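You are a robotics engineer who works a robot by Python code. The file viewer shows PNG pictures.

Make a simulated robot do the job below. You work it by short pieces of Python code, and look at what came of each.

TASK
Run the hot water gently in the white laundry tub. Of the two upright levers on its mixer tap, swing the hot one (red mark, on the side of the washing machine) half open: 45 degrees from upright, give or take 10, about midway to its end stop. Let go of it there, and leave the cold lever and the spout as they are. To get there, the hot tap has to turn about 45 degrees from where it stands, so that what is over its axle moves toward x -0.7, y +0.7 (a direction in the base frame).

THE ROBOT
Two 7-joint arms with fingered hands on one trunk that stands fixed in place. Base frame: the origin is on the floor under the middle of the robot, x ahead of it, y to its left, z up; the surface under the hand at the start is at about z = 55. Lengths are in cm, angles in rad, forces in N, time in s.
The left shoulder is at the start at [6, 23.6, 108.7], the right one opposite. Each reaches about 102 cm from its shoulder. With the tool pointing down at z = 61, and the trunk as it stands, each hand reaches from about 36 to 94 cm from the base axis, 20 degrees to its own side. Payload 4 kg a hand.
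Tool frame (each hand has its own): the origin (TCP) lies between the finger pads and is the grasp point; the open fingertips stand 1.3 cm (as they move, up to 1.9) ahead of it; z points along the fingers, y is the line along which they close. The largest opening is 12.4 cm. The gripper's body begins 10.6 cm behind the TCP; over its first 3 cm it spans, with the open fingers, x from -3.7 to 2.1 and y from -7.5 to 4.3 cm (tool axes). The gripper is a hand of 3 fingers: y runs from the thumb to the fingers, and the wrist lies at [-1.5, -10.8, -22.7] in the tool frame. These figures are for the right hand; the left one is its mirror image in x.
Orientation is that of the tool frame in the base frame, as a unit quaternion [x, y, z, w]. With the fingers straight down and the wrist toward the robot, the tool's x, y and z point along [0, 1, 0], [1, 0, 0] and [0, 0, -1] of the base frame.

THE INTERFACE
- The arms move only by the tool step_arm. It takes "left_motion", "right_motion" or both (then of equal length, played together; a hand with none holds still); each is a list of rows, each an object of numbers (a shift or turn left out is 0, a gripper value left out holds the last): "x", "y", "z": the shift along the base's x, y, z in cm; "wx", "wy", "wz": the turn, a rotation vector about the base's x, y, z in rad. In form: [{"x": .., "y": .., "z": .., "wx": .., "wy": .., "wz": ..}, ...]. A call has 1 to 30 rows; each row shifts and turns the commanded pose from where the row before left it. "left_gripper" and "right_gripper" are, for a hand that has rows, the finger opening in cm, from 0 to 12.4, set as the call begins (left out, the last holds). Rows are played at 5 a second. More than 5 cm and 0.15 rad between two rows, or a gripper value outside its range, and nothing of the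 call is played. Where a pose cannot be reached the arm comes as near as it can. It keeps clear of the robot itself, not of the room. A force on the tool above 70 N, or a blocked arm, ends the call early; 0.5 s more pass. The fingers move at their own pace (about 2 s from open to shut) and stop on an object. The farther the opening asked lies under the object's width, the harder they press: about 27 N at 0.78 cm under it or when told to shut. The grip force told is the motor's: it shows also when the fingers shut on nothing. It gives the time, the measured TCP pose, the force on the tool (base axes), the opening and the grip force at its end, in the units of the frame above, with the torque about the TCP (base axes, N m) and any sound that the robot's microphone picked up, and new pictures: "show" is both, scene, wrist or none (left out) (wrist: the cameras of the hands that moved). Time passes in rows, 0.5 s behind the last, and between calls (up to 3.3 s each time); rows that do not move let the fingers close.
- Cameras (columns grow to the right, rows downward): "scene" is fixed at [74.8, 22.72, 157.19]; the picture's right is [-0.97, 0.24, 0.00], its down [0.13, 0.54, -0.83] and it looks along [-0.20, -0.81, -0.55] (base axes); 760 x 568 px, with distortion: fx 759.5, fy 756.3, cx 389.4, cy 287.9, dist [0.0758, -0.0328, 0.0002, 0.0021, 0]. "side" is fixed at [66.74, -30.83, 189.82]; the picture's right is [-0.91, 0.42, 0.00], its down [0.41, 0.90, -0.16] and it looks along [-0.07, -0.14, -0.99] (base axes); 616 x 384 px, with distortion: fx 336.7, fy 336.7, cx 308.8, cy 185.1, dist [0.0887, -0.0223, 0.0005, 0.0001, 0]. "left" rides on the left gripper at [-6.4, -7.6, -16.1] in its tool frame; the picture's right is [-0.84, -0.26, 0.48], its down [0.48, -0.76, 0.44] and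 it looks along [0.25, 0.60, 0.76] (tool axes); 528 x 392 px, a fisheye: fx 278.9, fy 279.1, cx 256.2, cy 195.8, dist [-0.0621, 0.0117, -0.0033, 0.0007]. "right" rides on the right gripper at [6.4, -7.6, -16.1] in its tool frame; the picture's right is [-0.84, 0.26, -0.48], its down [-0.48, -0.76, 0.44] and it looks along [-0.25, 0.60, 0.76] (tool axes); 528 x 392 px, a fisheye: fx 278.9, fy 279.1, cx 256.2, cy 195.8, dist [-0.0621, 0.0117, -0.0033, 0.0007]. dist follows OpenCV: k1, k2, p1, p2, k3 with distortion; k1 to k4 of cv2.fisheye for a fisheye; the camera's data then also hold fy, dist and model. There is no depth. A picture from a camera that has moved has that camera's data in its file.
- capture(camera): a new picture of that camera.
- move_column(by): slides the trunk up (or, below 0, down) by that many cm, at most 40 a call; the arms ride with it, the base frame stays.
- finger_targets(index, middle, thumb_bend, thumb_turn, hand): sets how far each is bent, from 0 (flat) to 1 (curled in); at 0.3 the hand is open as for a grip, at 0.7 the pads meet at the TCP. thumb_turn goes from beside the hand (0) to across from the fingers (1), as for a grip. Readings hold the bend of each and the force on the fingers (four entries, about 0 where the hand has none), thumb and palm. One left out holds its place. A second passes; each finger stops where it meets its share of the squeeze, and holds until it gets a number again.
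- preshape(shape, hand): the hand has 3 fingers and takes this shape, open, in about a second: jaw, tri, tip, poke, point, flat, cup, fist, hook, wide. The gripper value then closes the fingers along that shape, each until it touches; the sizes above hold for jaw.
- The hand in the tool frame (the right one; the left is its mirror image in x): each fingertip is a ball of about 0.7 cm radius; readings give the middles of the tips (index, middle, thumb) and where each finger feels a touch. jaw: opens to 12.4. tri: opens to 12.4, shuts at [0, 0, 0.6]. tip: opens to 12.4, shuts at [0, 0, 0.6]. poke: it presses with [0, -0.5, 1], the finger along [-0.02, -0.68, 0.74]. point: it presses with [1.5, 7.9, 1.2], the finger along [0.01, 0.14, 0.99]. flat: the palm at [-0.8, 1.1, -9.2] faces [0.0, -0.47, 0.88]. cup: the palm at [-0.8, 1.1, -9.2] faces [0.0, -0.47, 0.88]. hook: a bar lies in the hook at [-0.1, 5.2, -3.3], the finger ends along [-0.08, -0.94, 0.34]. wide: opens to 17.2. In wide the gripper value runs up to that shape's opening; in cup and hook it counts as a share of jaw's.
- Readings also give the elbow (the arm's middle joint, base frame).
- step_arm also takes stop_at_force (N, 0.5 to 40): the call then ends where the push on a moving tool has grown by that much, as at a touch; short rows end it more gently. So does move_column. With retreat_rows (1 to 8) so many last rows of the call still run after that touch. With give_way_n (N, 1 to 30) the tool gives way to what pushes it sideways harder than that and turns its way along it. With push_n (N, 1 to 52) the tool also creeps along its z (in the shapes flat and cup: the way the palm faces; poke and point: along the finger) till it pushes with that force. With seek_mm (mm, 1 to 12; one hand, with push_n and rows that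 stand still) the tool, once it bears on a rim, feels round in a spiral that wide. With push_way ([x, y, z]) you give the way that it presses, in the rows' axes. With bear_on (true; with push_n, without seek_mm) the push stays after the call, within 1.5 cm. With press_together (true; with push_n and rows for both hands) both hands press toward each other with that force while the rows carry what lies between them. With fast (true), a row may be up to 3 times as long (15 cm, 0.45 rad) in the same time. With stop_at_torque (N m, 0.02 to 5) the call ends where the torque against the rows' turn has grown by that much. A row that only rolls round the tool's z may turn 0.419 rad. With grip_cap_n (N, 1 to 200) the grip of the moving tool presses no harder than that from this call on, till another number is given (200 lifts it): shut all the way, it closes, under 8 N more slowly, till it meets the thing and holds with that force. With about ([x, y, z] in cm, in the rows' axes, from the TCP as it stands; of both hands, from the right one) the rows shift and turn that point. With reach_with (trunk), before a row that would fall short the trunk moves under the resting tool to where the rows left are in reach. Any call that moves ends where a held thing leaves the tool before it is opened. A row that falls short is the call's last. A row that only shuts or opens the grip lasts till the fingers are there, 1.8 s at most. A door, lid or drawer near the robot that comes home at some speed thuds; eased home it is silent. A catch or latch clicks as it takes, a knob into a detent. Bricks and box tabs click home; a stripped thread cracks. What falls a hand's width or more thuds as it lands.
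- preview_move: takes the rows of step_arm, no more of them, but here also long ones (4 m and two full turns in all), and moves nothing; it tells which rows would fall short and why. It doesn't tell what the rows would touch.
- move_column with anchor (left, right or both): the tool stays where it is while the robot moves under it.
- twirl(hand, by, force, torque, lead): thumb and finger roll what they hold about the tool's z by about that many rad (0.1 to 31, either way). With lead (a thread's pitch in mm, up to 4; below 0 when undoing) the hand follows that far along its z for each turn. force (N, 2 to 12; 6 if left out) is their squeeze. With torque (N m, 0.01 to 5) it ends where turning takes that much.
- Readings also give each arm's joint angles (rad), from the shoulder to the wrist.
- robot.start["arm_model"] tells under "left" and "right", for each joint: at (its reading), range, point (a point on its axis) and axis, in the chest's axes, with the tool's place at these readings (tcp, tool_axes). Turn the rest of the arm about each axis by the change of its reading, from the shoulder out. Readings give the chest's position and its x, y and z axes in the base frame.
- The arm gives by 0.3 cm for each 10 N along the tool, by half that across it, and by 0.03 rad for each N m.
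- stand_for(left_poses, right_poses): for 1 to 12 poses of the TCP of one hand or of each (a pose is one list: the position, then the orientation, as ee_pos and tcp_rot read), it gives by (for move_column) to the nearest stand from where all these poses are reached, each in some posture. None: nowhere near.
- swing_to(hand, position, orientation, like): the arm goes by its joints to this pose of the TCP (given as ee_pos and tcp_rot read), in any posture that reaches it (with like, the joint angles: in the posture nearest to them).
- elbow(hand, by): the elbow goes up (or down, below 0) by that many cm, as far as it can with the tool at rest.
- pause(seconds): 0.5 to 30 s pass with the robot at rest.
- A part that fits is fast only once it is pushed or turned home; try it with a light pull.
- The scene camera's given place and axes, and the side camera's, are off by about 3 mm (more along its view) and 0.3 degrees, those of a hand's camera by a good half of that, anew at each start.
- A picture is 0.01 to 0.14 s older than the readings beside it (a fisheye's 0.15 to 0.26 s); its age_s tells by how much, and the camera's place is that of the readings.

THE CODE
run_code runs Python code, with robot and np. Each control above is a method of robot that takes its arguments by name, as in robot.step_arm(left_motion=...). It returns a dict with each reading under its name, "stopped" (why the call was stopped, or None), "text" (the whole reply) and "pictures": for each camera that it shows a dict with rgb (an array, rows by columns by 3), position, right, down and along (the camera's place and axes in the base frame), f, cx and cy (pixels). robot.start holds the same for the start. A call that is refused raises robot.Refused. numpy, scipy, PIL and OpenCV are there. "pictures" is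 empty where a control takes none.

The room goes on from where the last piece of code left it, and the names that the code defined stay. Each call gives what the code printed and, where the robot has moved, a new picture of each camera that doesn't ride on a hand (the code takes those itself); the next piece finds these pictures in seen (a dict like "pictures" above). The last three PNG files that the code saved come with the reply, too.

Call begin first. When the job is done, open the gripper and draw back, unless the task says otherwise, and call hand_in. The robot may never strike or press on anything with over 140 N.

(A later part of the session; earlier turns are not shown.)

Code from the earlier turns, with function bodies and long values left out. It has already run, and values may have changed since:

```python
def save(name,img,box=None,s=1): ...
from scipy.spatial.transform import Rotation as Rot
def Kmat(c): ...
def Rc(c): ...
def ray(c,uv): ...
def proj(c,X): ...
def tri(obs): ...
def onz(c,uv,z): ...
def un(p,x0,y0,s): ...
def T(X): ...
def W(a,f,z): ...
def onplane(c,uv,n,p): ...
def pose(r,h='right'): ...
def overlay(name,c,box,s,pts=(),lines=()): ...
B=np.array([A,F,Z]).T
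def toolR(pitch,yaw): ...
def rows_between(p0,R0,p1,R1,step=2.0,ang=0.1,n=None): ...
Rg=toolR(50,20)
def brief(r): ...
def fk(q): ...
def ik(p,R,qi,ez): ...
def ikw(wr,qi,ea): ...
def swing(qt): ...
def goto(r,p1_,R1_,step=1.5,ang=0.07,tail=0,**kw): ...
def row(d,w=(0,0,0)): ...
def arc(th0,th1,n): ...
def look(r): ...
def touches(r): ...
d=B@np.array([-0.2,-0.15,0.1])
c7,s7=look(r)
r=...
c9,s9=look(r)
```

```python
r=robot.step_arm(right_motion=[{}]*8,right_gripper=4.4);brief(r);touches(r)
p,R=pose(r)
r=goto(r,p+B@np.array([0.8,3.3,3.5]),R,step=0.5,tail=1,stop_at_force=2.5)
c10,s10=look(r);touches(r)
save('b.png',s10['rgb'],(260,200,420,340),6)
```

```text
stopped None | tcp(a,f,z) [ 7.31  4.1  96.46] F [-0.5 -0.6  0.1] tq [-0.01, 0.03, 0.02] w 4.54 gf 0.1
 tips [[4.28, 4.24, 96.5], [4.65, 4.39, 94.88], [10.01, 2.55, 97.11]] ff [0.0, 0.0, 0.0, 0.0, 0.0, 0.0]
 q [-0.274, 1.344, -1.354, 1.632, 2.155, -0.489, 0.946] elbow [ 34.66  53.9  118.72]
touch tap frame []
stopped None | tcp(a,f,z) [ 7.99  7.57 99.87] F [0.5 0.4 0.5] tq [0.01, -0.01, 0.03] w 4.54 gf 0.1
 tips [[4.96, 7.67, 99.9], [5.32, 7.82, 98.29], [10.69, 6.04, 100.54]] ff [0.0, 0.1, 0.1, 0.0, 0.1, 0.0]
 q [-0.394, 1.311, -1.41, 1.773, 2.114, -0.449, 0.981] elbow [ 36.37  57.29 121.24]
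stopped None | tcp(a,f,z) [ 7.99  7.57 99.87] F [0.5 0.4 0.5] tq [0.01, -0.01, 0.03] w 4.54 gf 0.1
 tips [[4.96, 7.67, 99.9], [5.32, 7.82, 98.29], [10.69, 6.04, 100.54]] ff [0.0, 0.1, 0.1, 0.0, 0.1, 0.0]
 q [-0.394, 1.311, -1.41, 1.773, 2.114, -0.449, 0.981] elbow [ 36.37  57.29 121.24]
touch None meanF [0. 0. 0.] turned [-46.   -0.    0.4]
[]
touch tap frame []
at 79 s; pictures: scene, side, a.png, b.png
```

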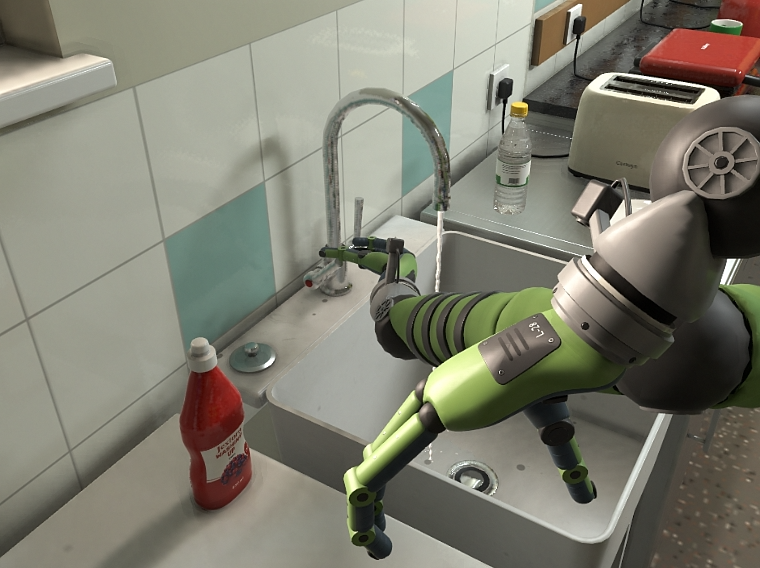

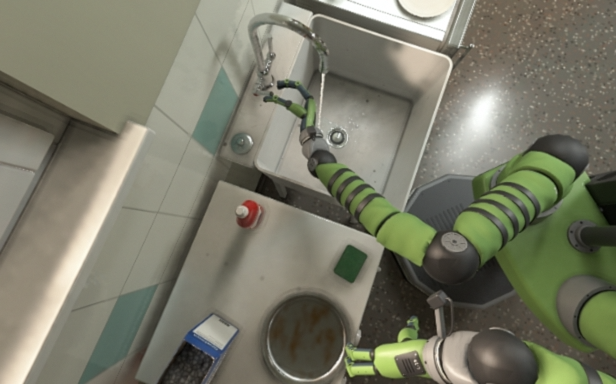

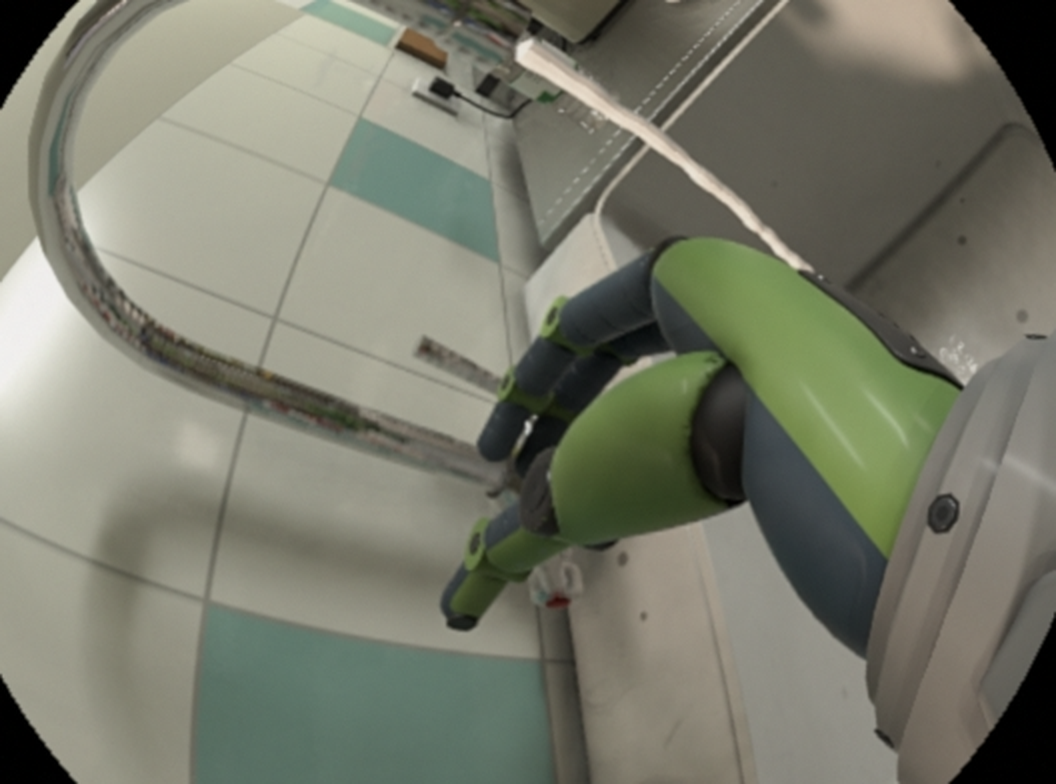

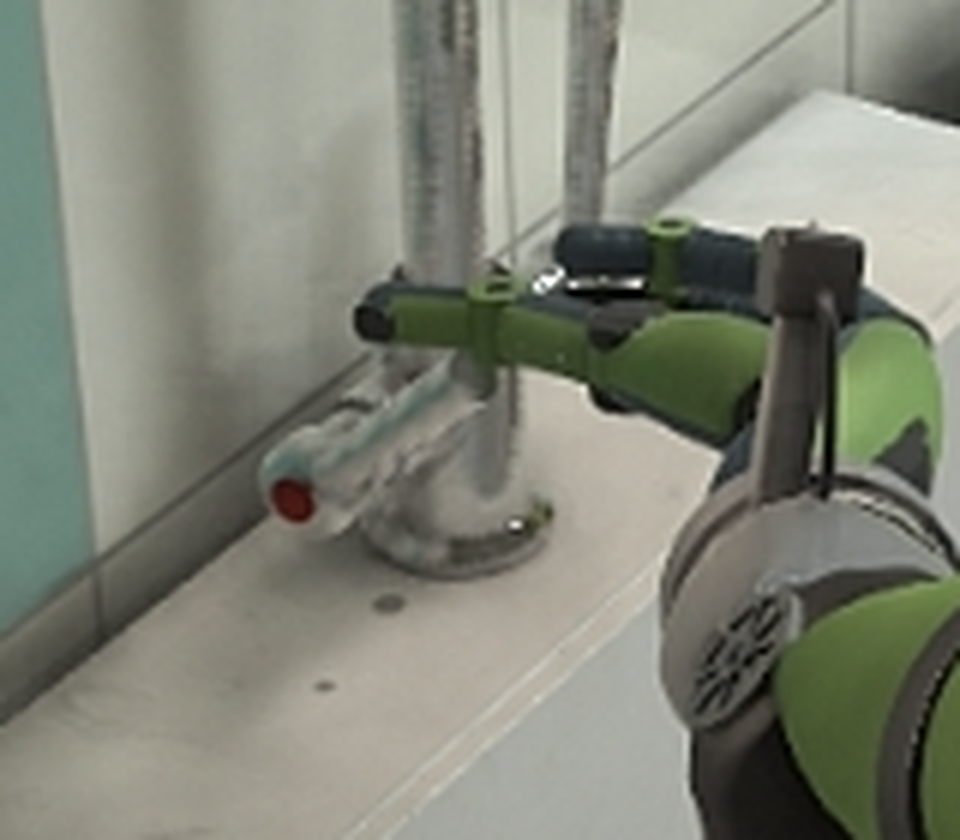

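```python
p,R=pose(r)
r=goto(r,p+B@np.array([1.5,1.5,2.5]),R,step=0.6,stop_at_force=3)
if r['stopped'] is None:
    r=goto(r,W(14,16,106),Rg,step=1,ang=0.05,stop_at_force=5,tail=1)
c11=robot.capture(camera='right')['pictures']['right']
if r['stopped'] is None:
    r=goto(r,W(15,25,111),Rg,step=1,ang=0.05,stop_at_force=5,tail=1)
c12=robot.capture(camera='right')['pictures']['right'];s12=robot.capture(camera='scene')['pictures']['scene'];d12=robot.capture(camera='side')['pictures']['side']
save('a.png',c11['rgb'],(80,170,240,330),6)
save('b.png',s12['rgb'],(270,170,410,320),6)
save('c.png',c12['rgb'],(70,170,190,310),7)
```

```text
stopped None | tcp(a,f,z) [  9.56   8.85 102.37] F [ 0.7 -1.1 -1.5] tq [0.01, 0.04, 0.03] w 4.54 gf 0.0
 tips [[6.53, 8.96, 102.4], [6.89, 9.1, 100.79], [12.27, 7.33, 103.04]] ff [0.0, 0.0, 0.0, 0.1, 0.0, 0.0]
 q [-0.459, 1.255, -1.41, 1.805, 2.112, -0.492, 0.935] elbow [ 36.23  59.08 124.1 ]
stopped None | tcp(a,f,z) [ 13.92  16.15 105.94] F [0.4 0.2 1.2] tq [-0.02, 0.03, -0.02] w 4.54 gf 0.0
 tips [[10.89, 16.22, 106.04], [11.26, 17.48, 105.01], [16.61, 14.59, 105.32]] ff [0.0, 0.1, 0.0, 0.1, 0.0, 0.1]
 q [-0.468, 0.67, -1.038, 1.637, 2.386, -1.129, -0.199] elbow [ 20.92  59.54 139.91]
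stopped None | tcp(a,f,z) [ 15.02  25.05 110.98] F [ 0.4 -0.1  0.1] tq [-0.01, 0.02, 0.0] w 4.54 gf 0.1
 tips [[11.99, 25.12, 111.08], [12.36, 26.37, 110.06], [17.72, 23.5, 110.35]] ff [0.1, 0.1, 0.0, 0.0, 0.1, 0.0]
 q [-0.794, 0.504, -1.159, 1.843, 2.313, -1.265, -0.101] elbow [ 16.41  66.44 145.1 ]
at 90 s; pictures: scene, side, a.png, b.png, c.png
```

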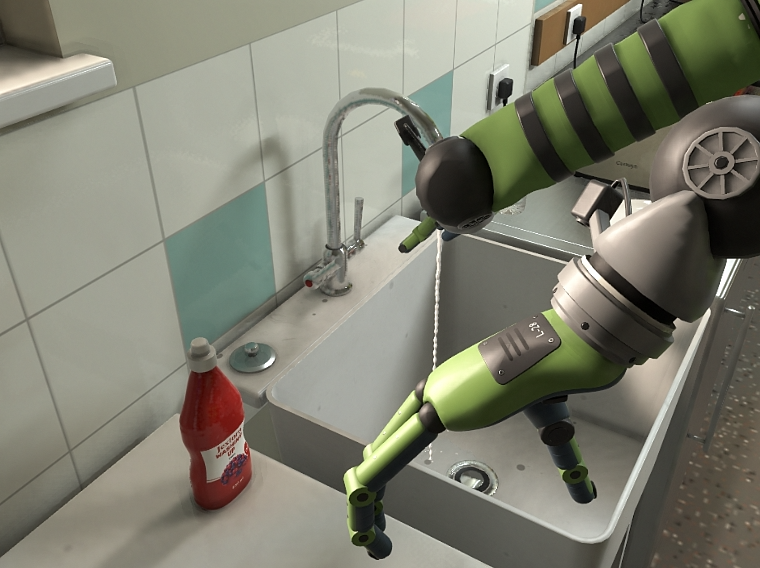

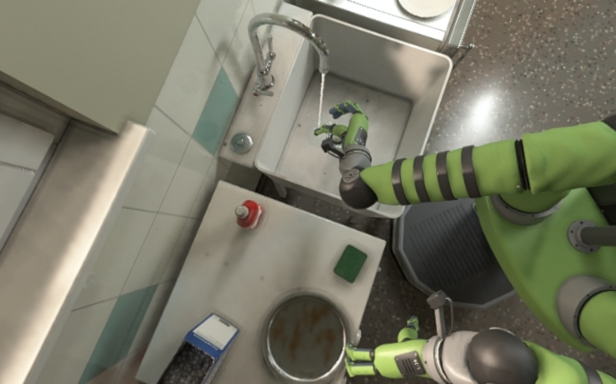

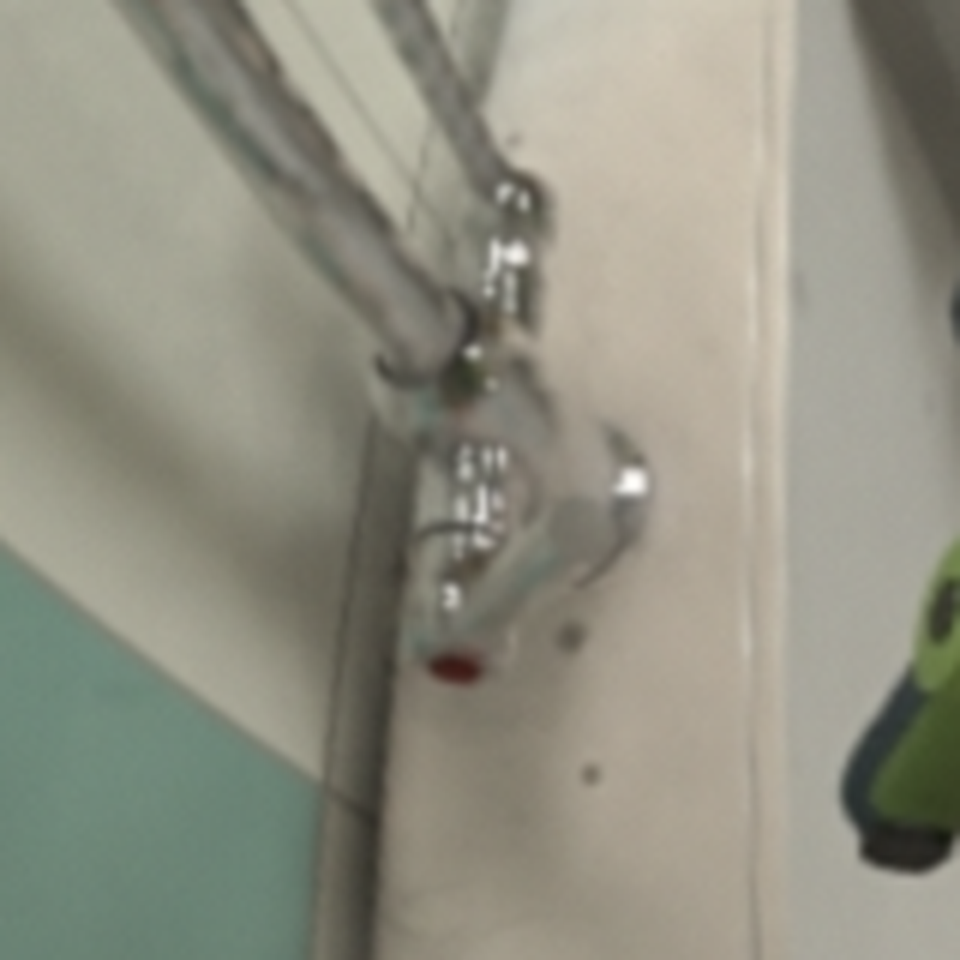

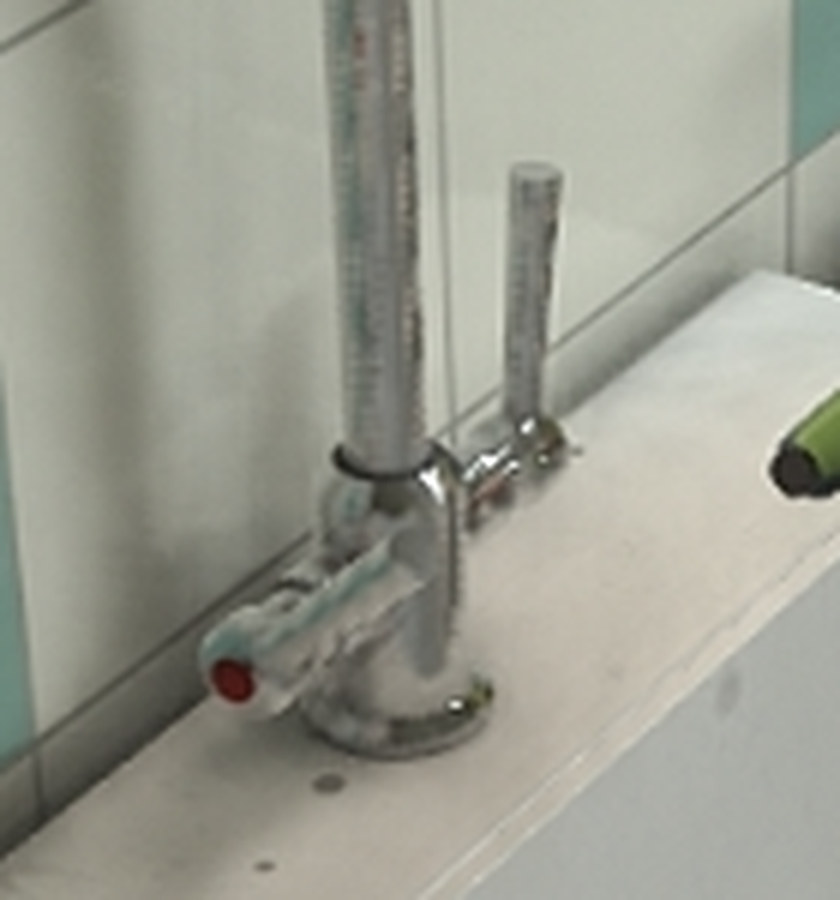

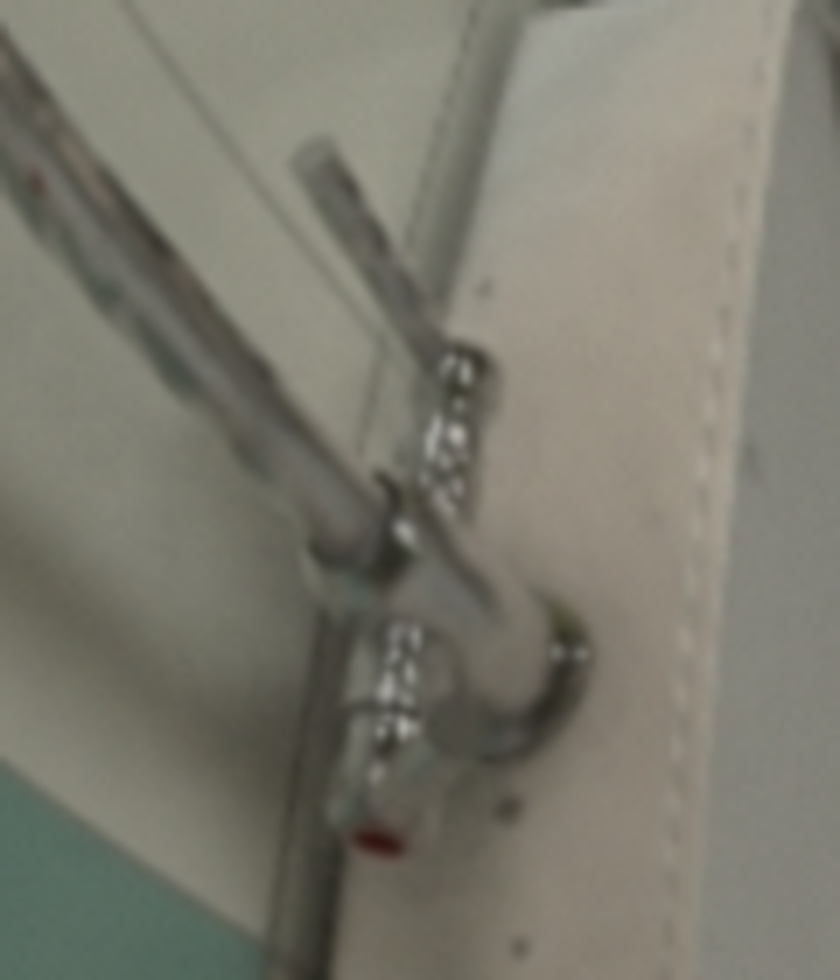

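```python
top=tri([(s12,un((409,553),270,170,6)),(c11,un((582,522),80,170,6)),(c12,un((458,725),70,170,7))])
red=tri([(s12,un((231,680),270,170,6)),(c11,un((455,668),80,170,6)),(c12,un((378,842),70,170,7))])
t,h=T(top[0]),T(red[0]);print(t,top[1],h,red[1],'angle',np.degrees(np.arctan2(t[1]-h[1],t[2]-h[2])))
top=tri([(c11,un((582,522),80,170,6)),(c12,un((458,725),70,170,7))]);red=tri([(c11,un((455,668),80,170,6)),(c12,un((378,842),70,170,7))])
t,h=T(top[0]),T(red[0]);print(t,h,'angle hand only',np.degrees(np.arctan2(t[1]-h[1],t[2]-h[2])))
r=goto(r,W(15,31,115),Rg,step=1,stop_at_force=5)
r=robot.step_arm(right_motion=[{}]*8,right_gripper=12.4,grip_cap_n=200);brief(r)
r=robot.pause(seconds=5);print([l for l in r['text'].split('\n') if 'sound' in l.lower()])
s13=robot.capture(camera='scene')['pictures']['scene']
h0=W(6.0,-0.15,91.4)
L=[[h0,h0+Rot.from_rotvec(-B[:,0]*np.radians(a)).apply(W(7.49,0,100.03)-h0)] for a in (0,35,45,55)]
overlay('b.png',s13,(280,215,380,305),9,[],L)
save('a.png',robot.capture(camera='right')['pictures']['right']['rgb'],None,2)
```

```text
[ 7.96  6.88 97.89] [0.45, 0.13, 0.32] [ 7.71  0.83 91.9 ] [0.46, 0.24, 0.25] angle 45.28552477685671
[ 7.33  6.52 96.88] [ 7.58  0.95 91.69] angle hand only 47.02261629509654
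stopped None | tcp(a,f,z) [ 15.03  30.87 114.89] F [0.2 0.6 0.6] tq [0.02, -0.03, 0.06] w 4.54 gf 0.0
 tips [[12.0, 30.94, 114.97], [12.38, 32.2, 113.95], [17.73, 29.31, 114.28]] ff [0.0, 0.1, 0.1, 0.1, 0.0, 0.1]
 q [-1.068, 0.346, -1.258, 1.939, 2.251, -1.438, -0.037] elbow [ 10.54  69.65 147.03]
stopped None | tcp(a,f,z) [ 15.02  30.89 114.93] F [ 0.6 -0.1  0.3] tq [-0.03, 0.04, 0.0] w 11.67 gf 0.1
 tips [[8.22, 32.36, 115.11], [8.62, 33.63, 113.97], [21.47, 28.37, 114.8]] ff [0.0, 0.0, 0.0, 0.0, 0.1, 0.0]
 q [-1.068, 0.346, -1.258, 1.939, 2.251, -1.438, -0.037] elbow [ 10.54  69.65 147.03]
[]
at 105 s; pictures: scene, side, b.png, a.png
```

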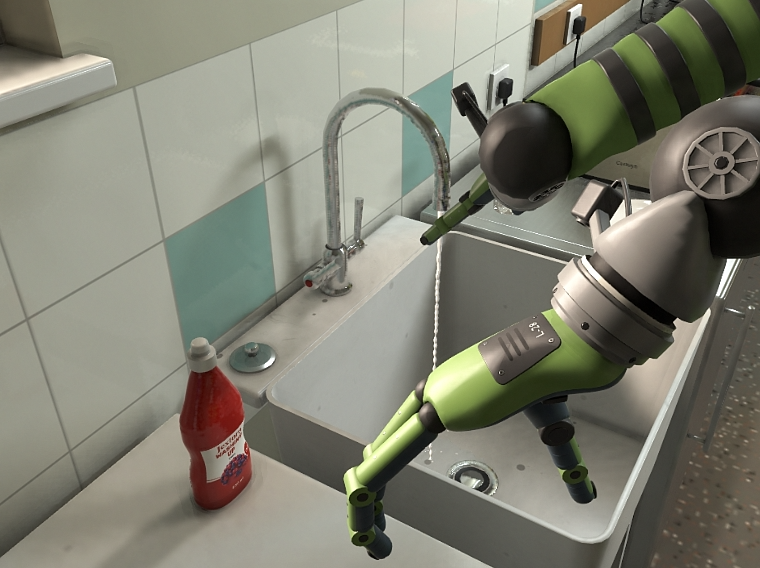

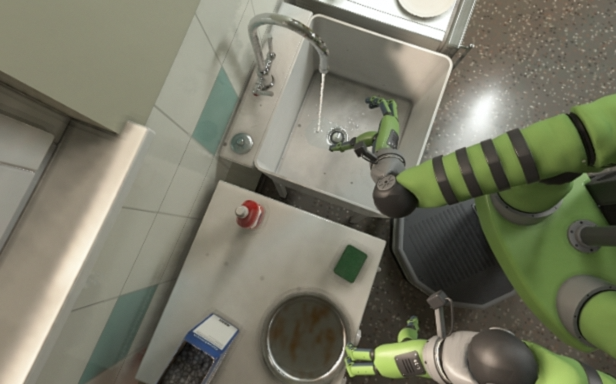

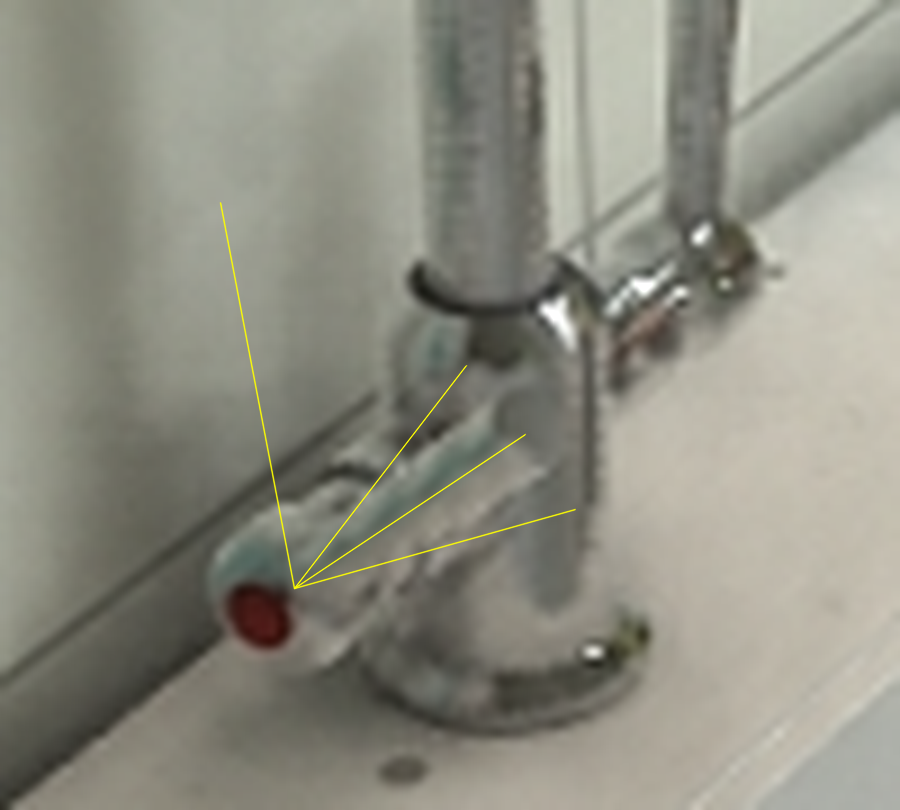

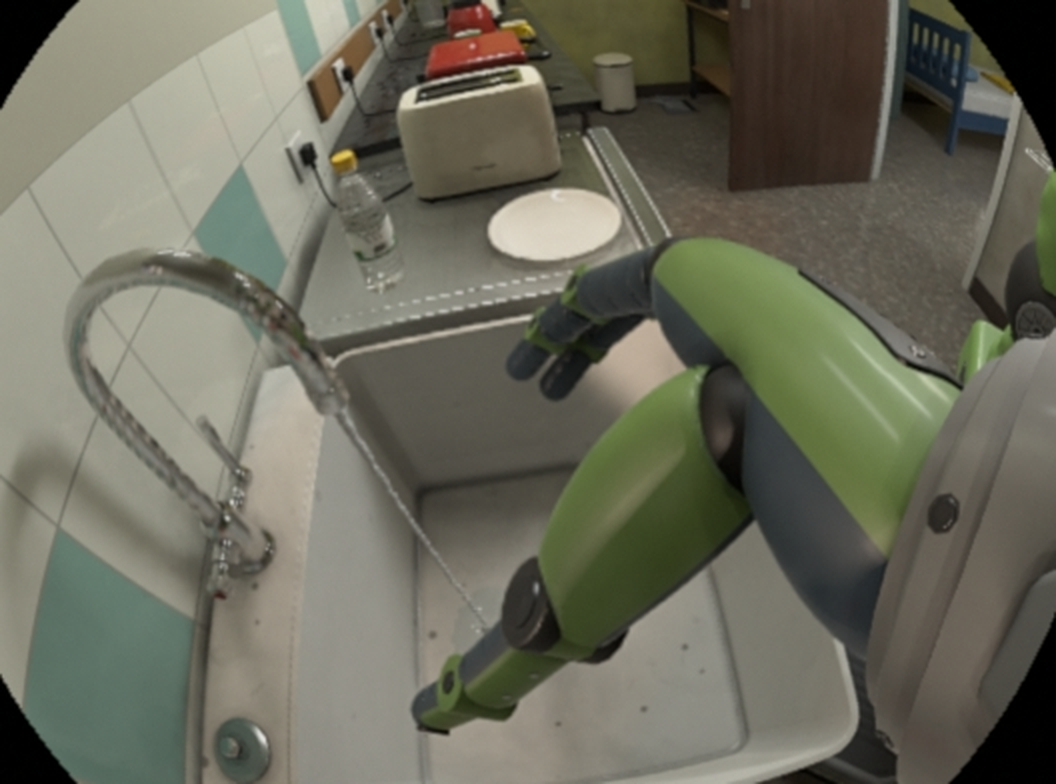

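Request:
hand_in()

```text
Handed in.
```

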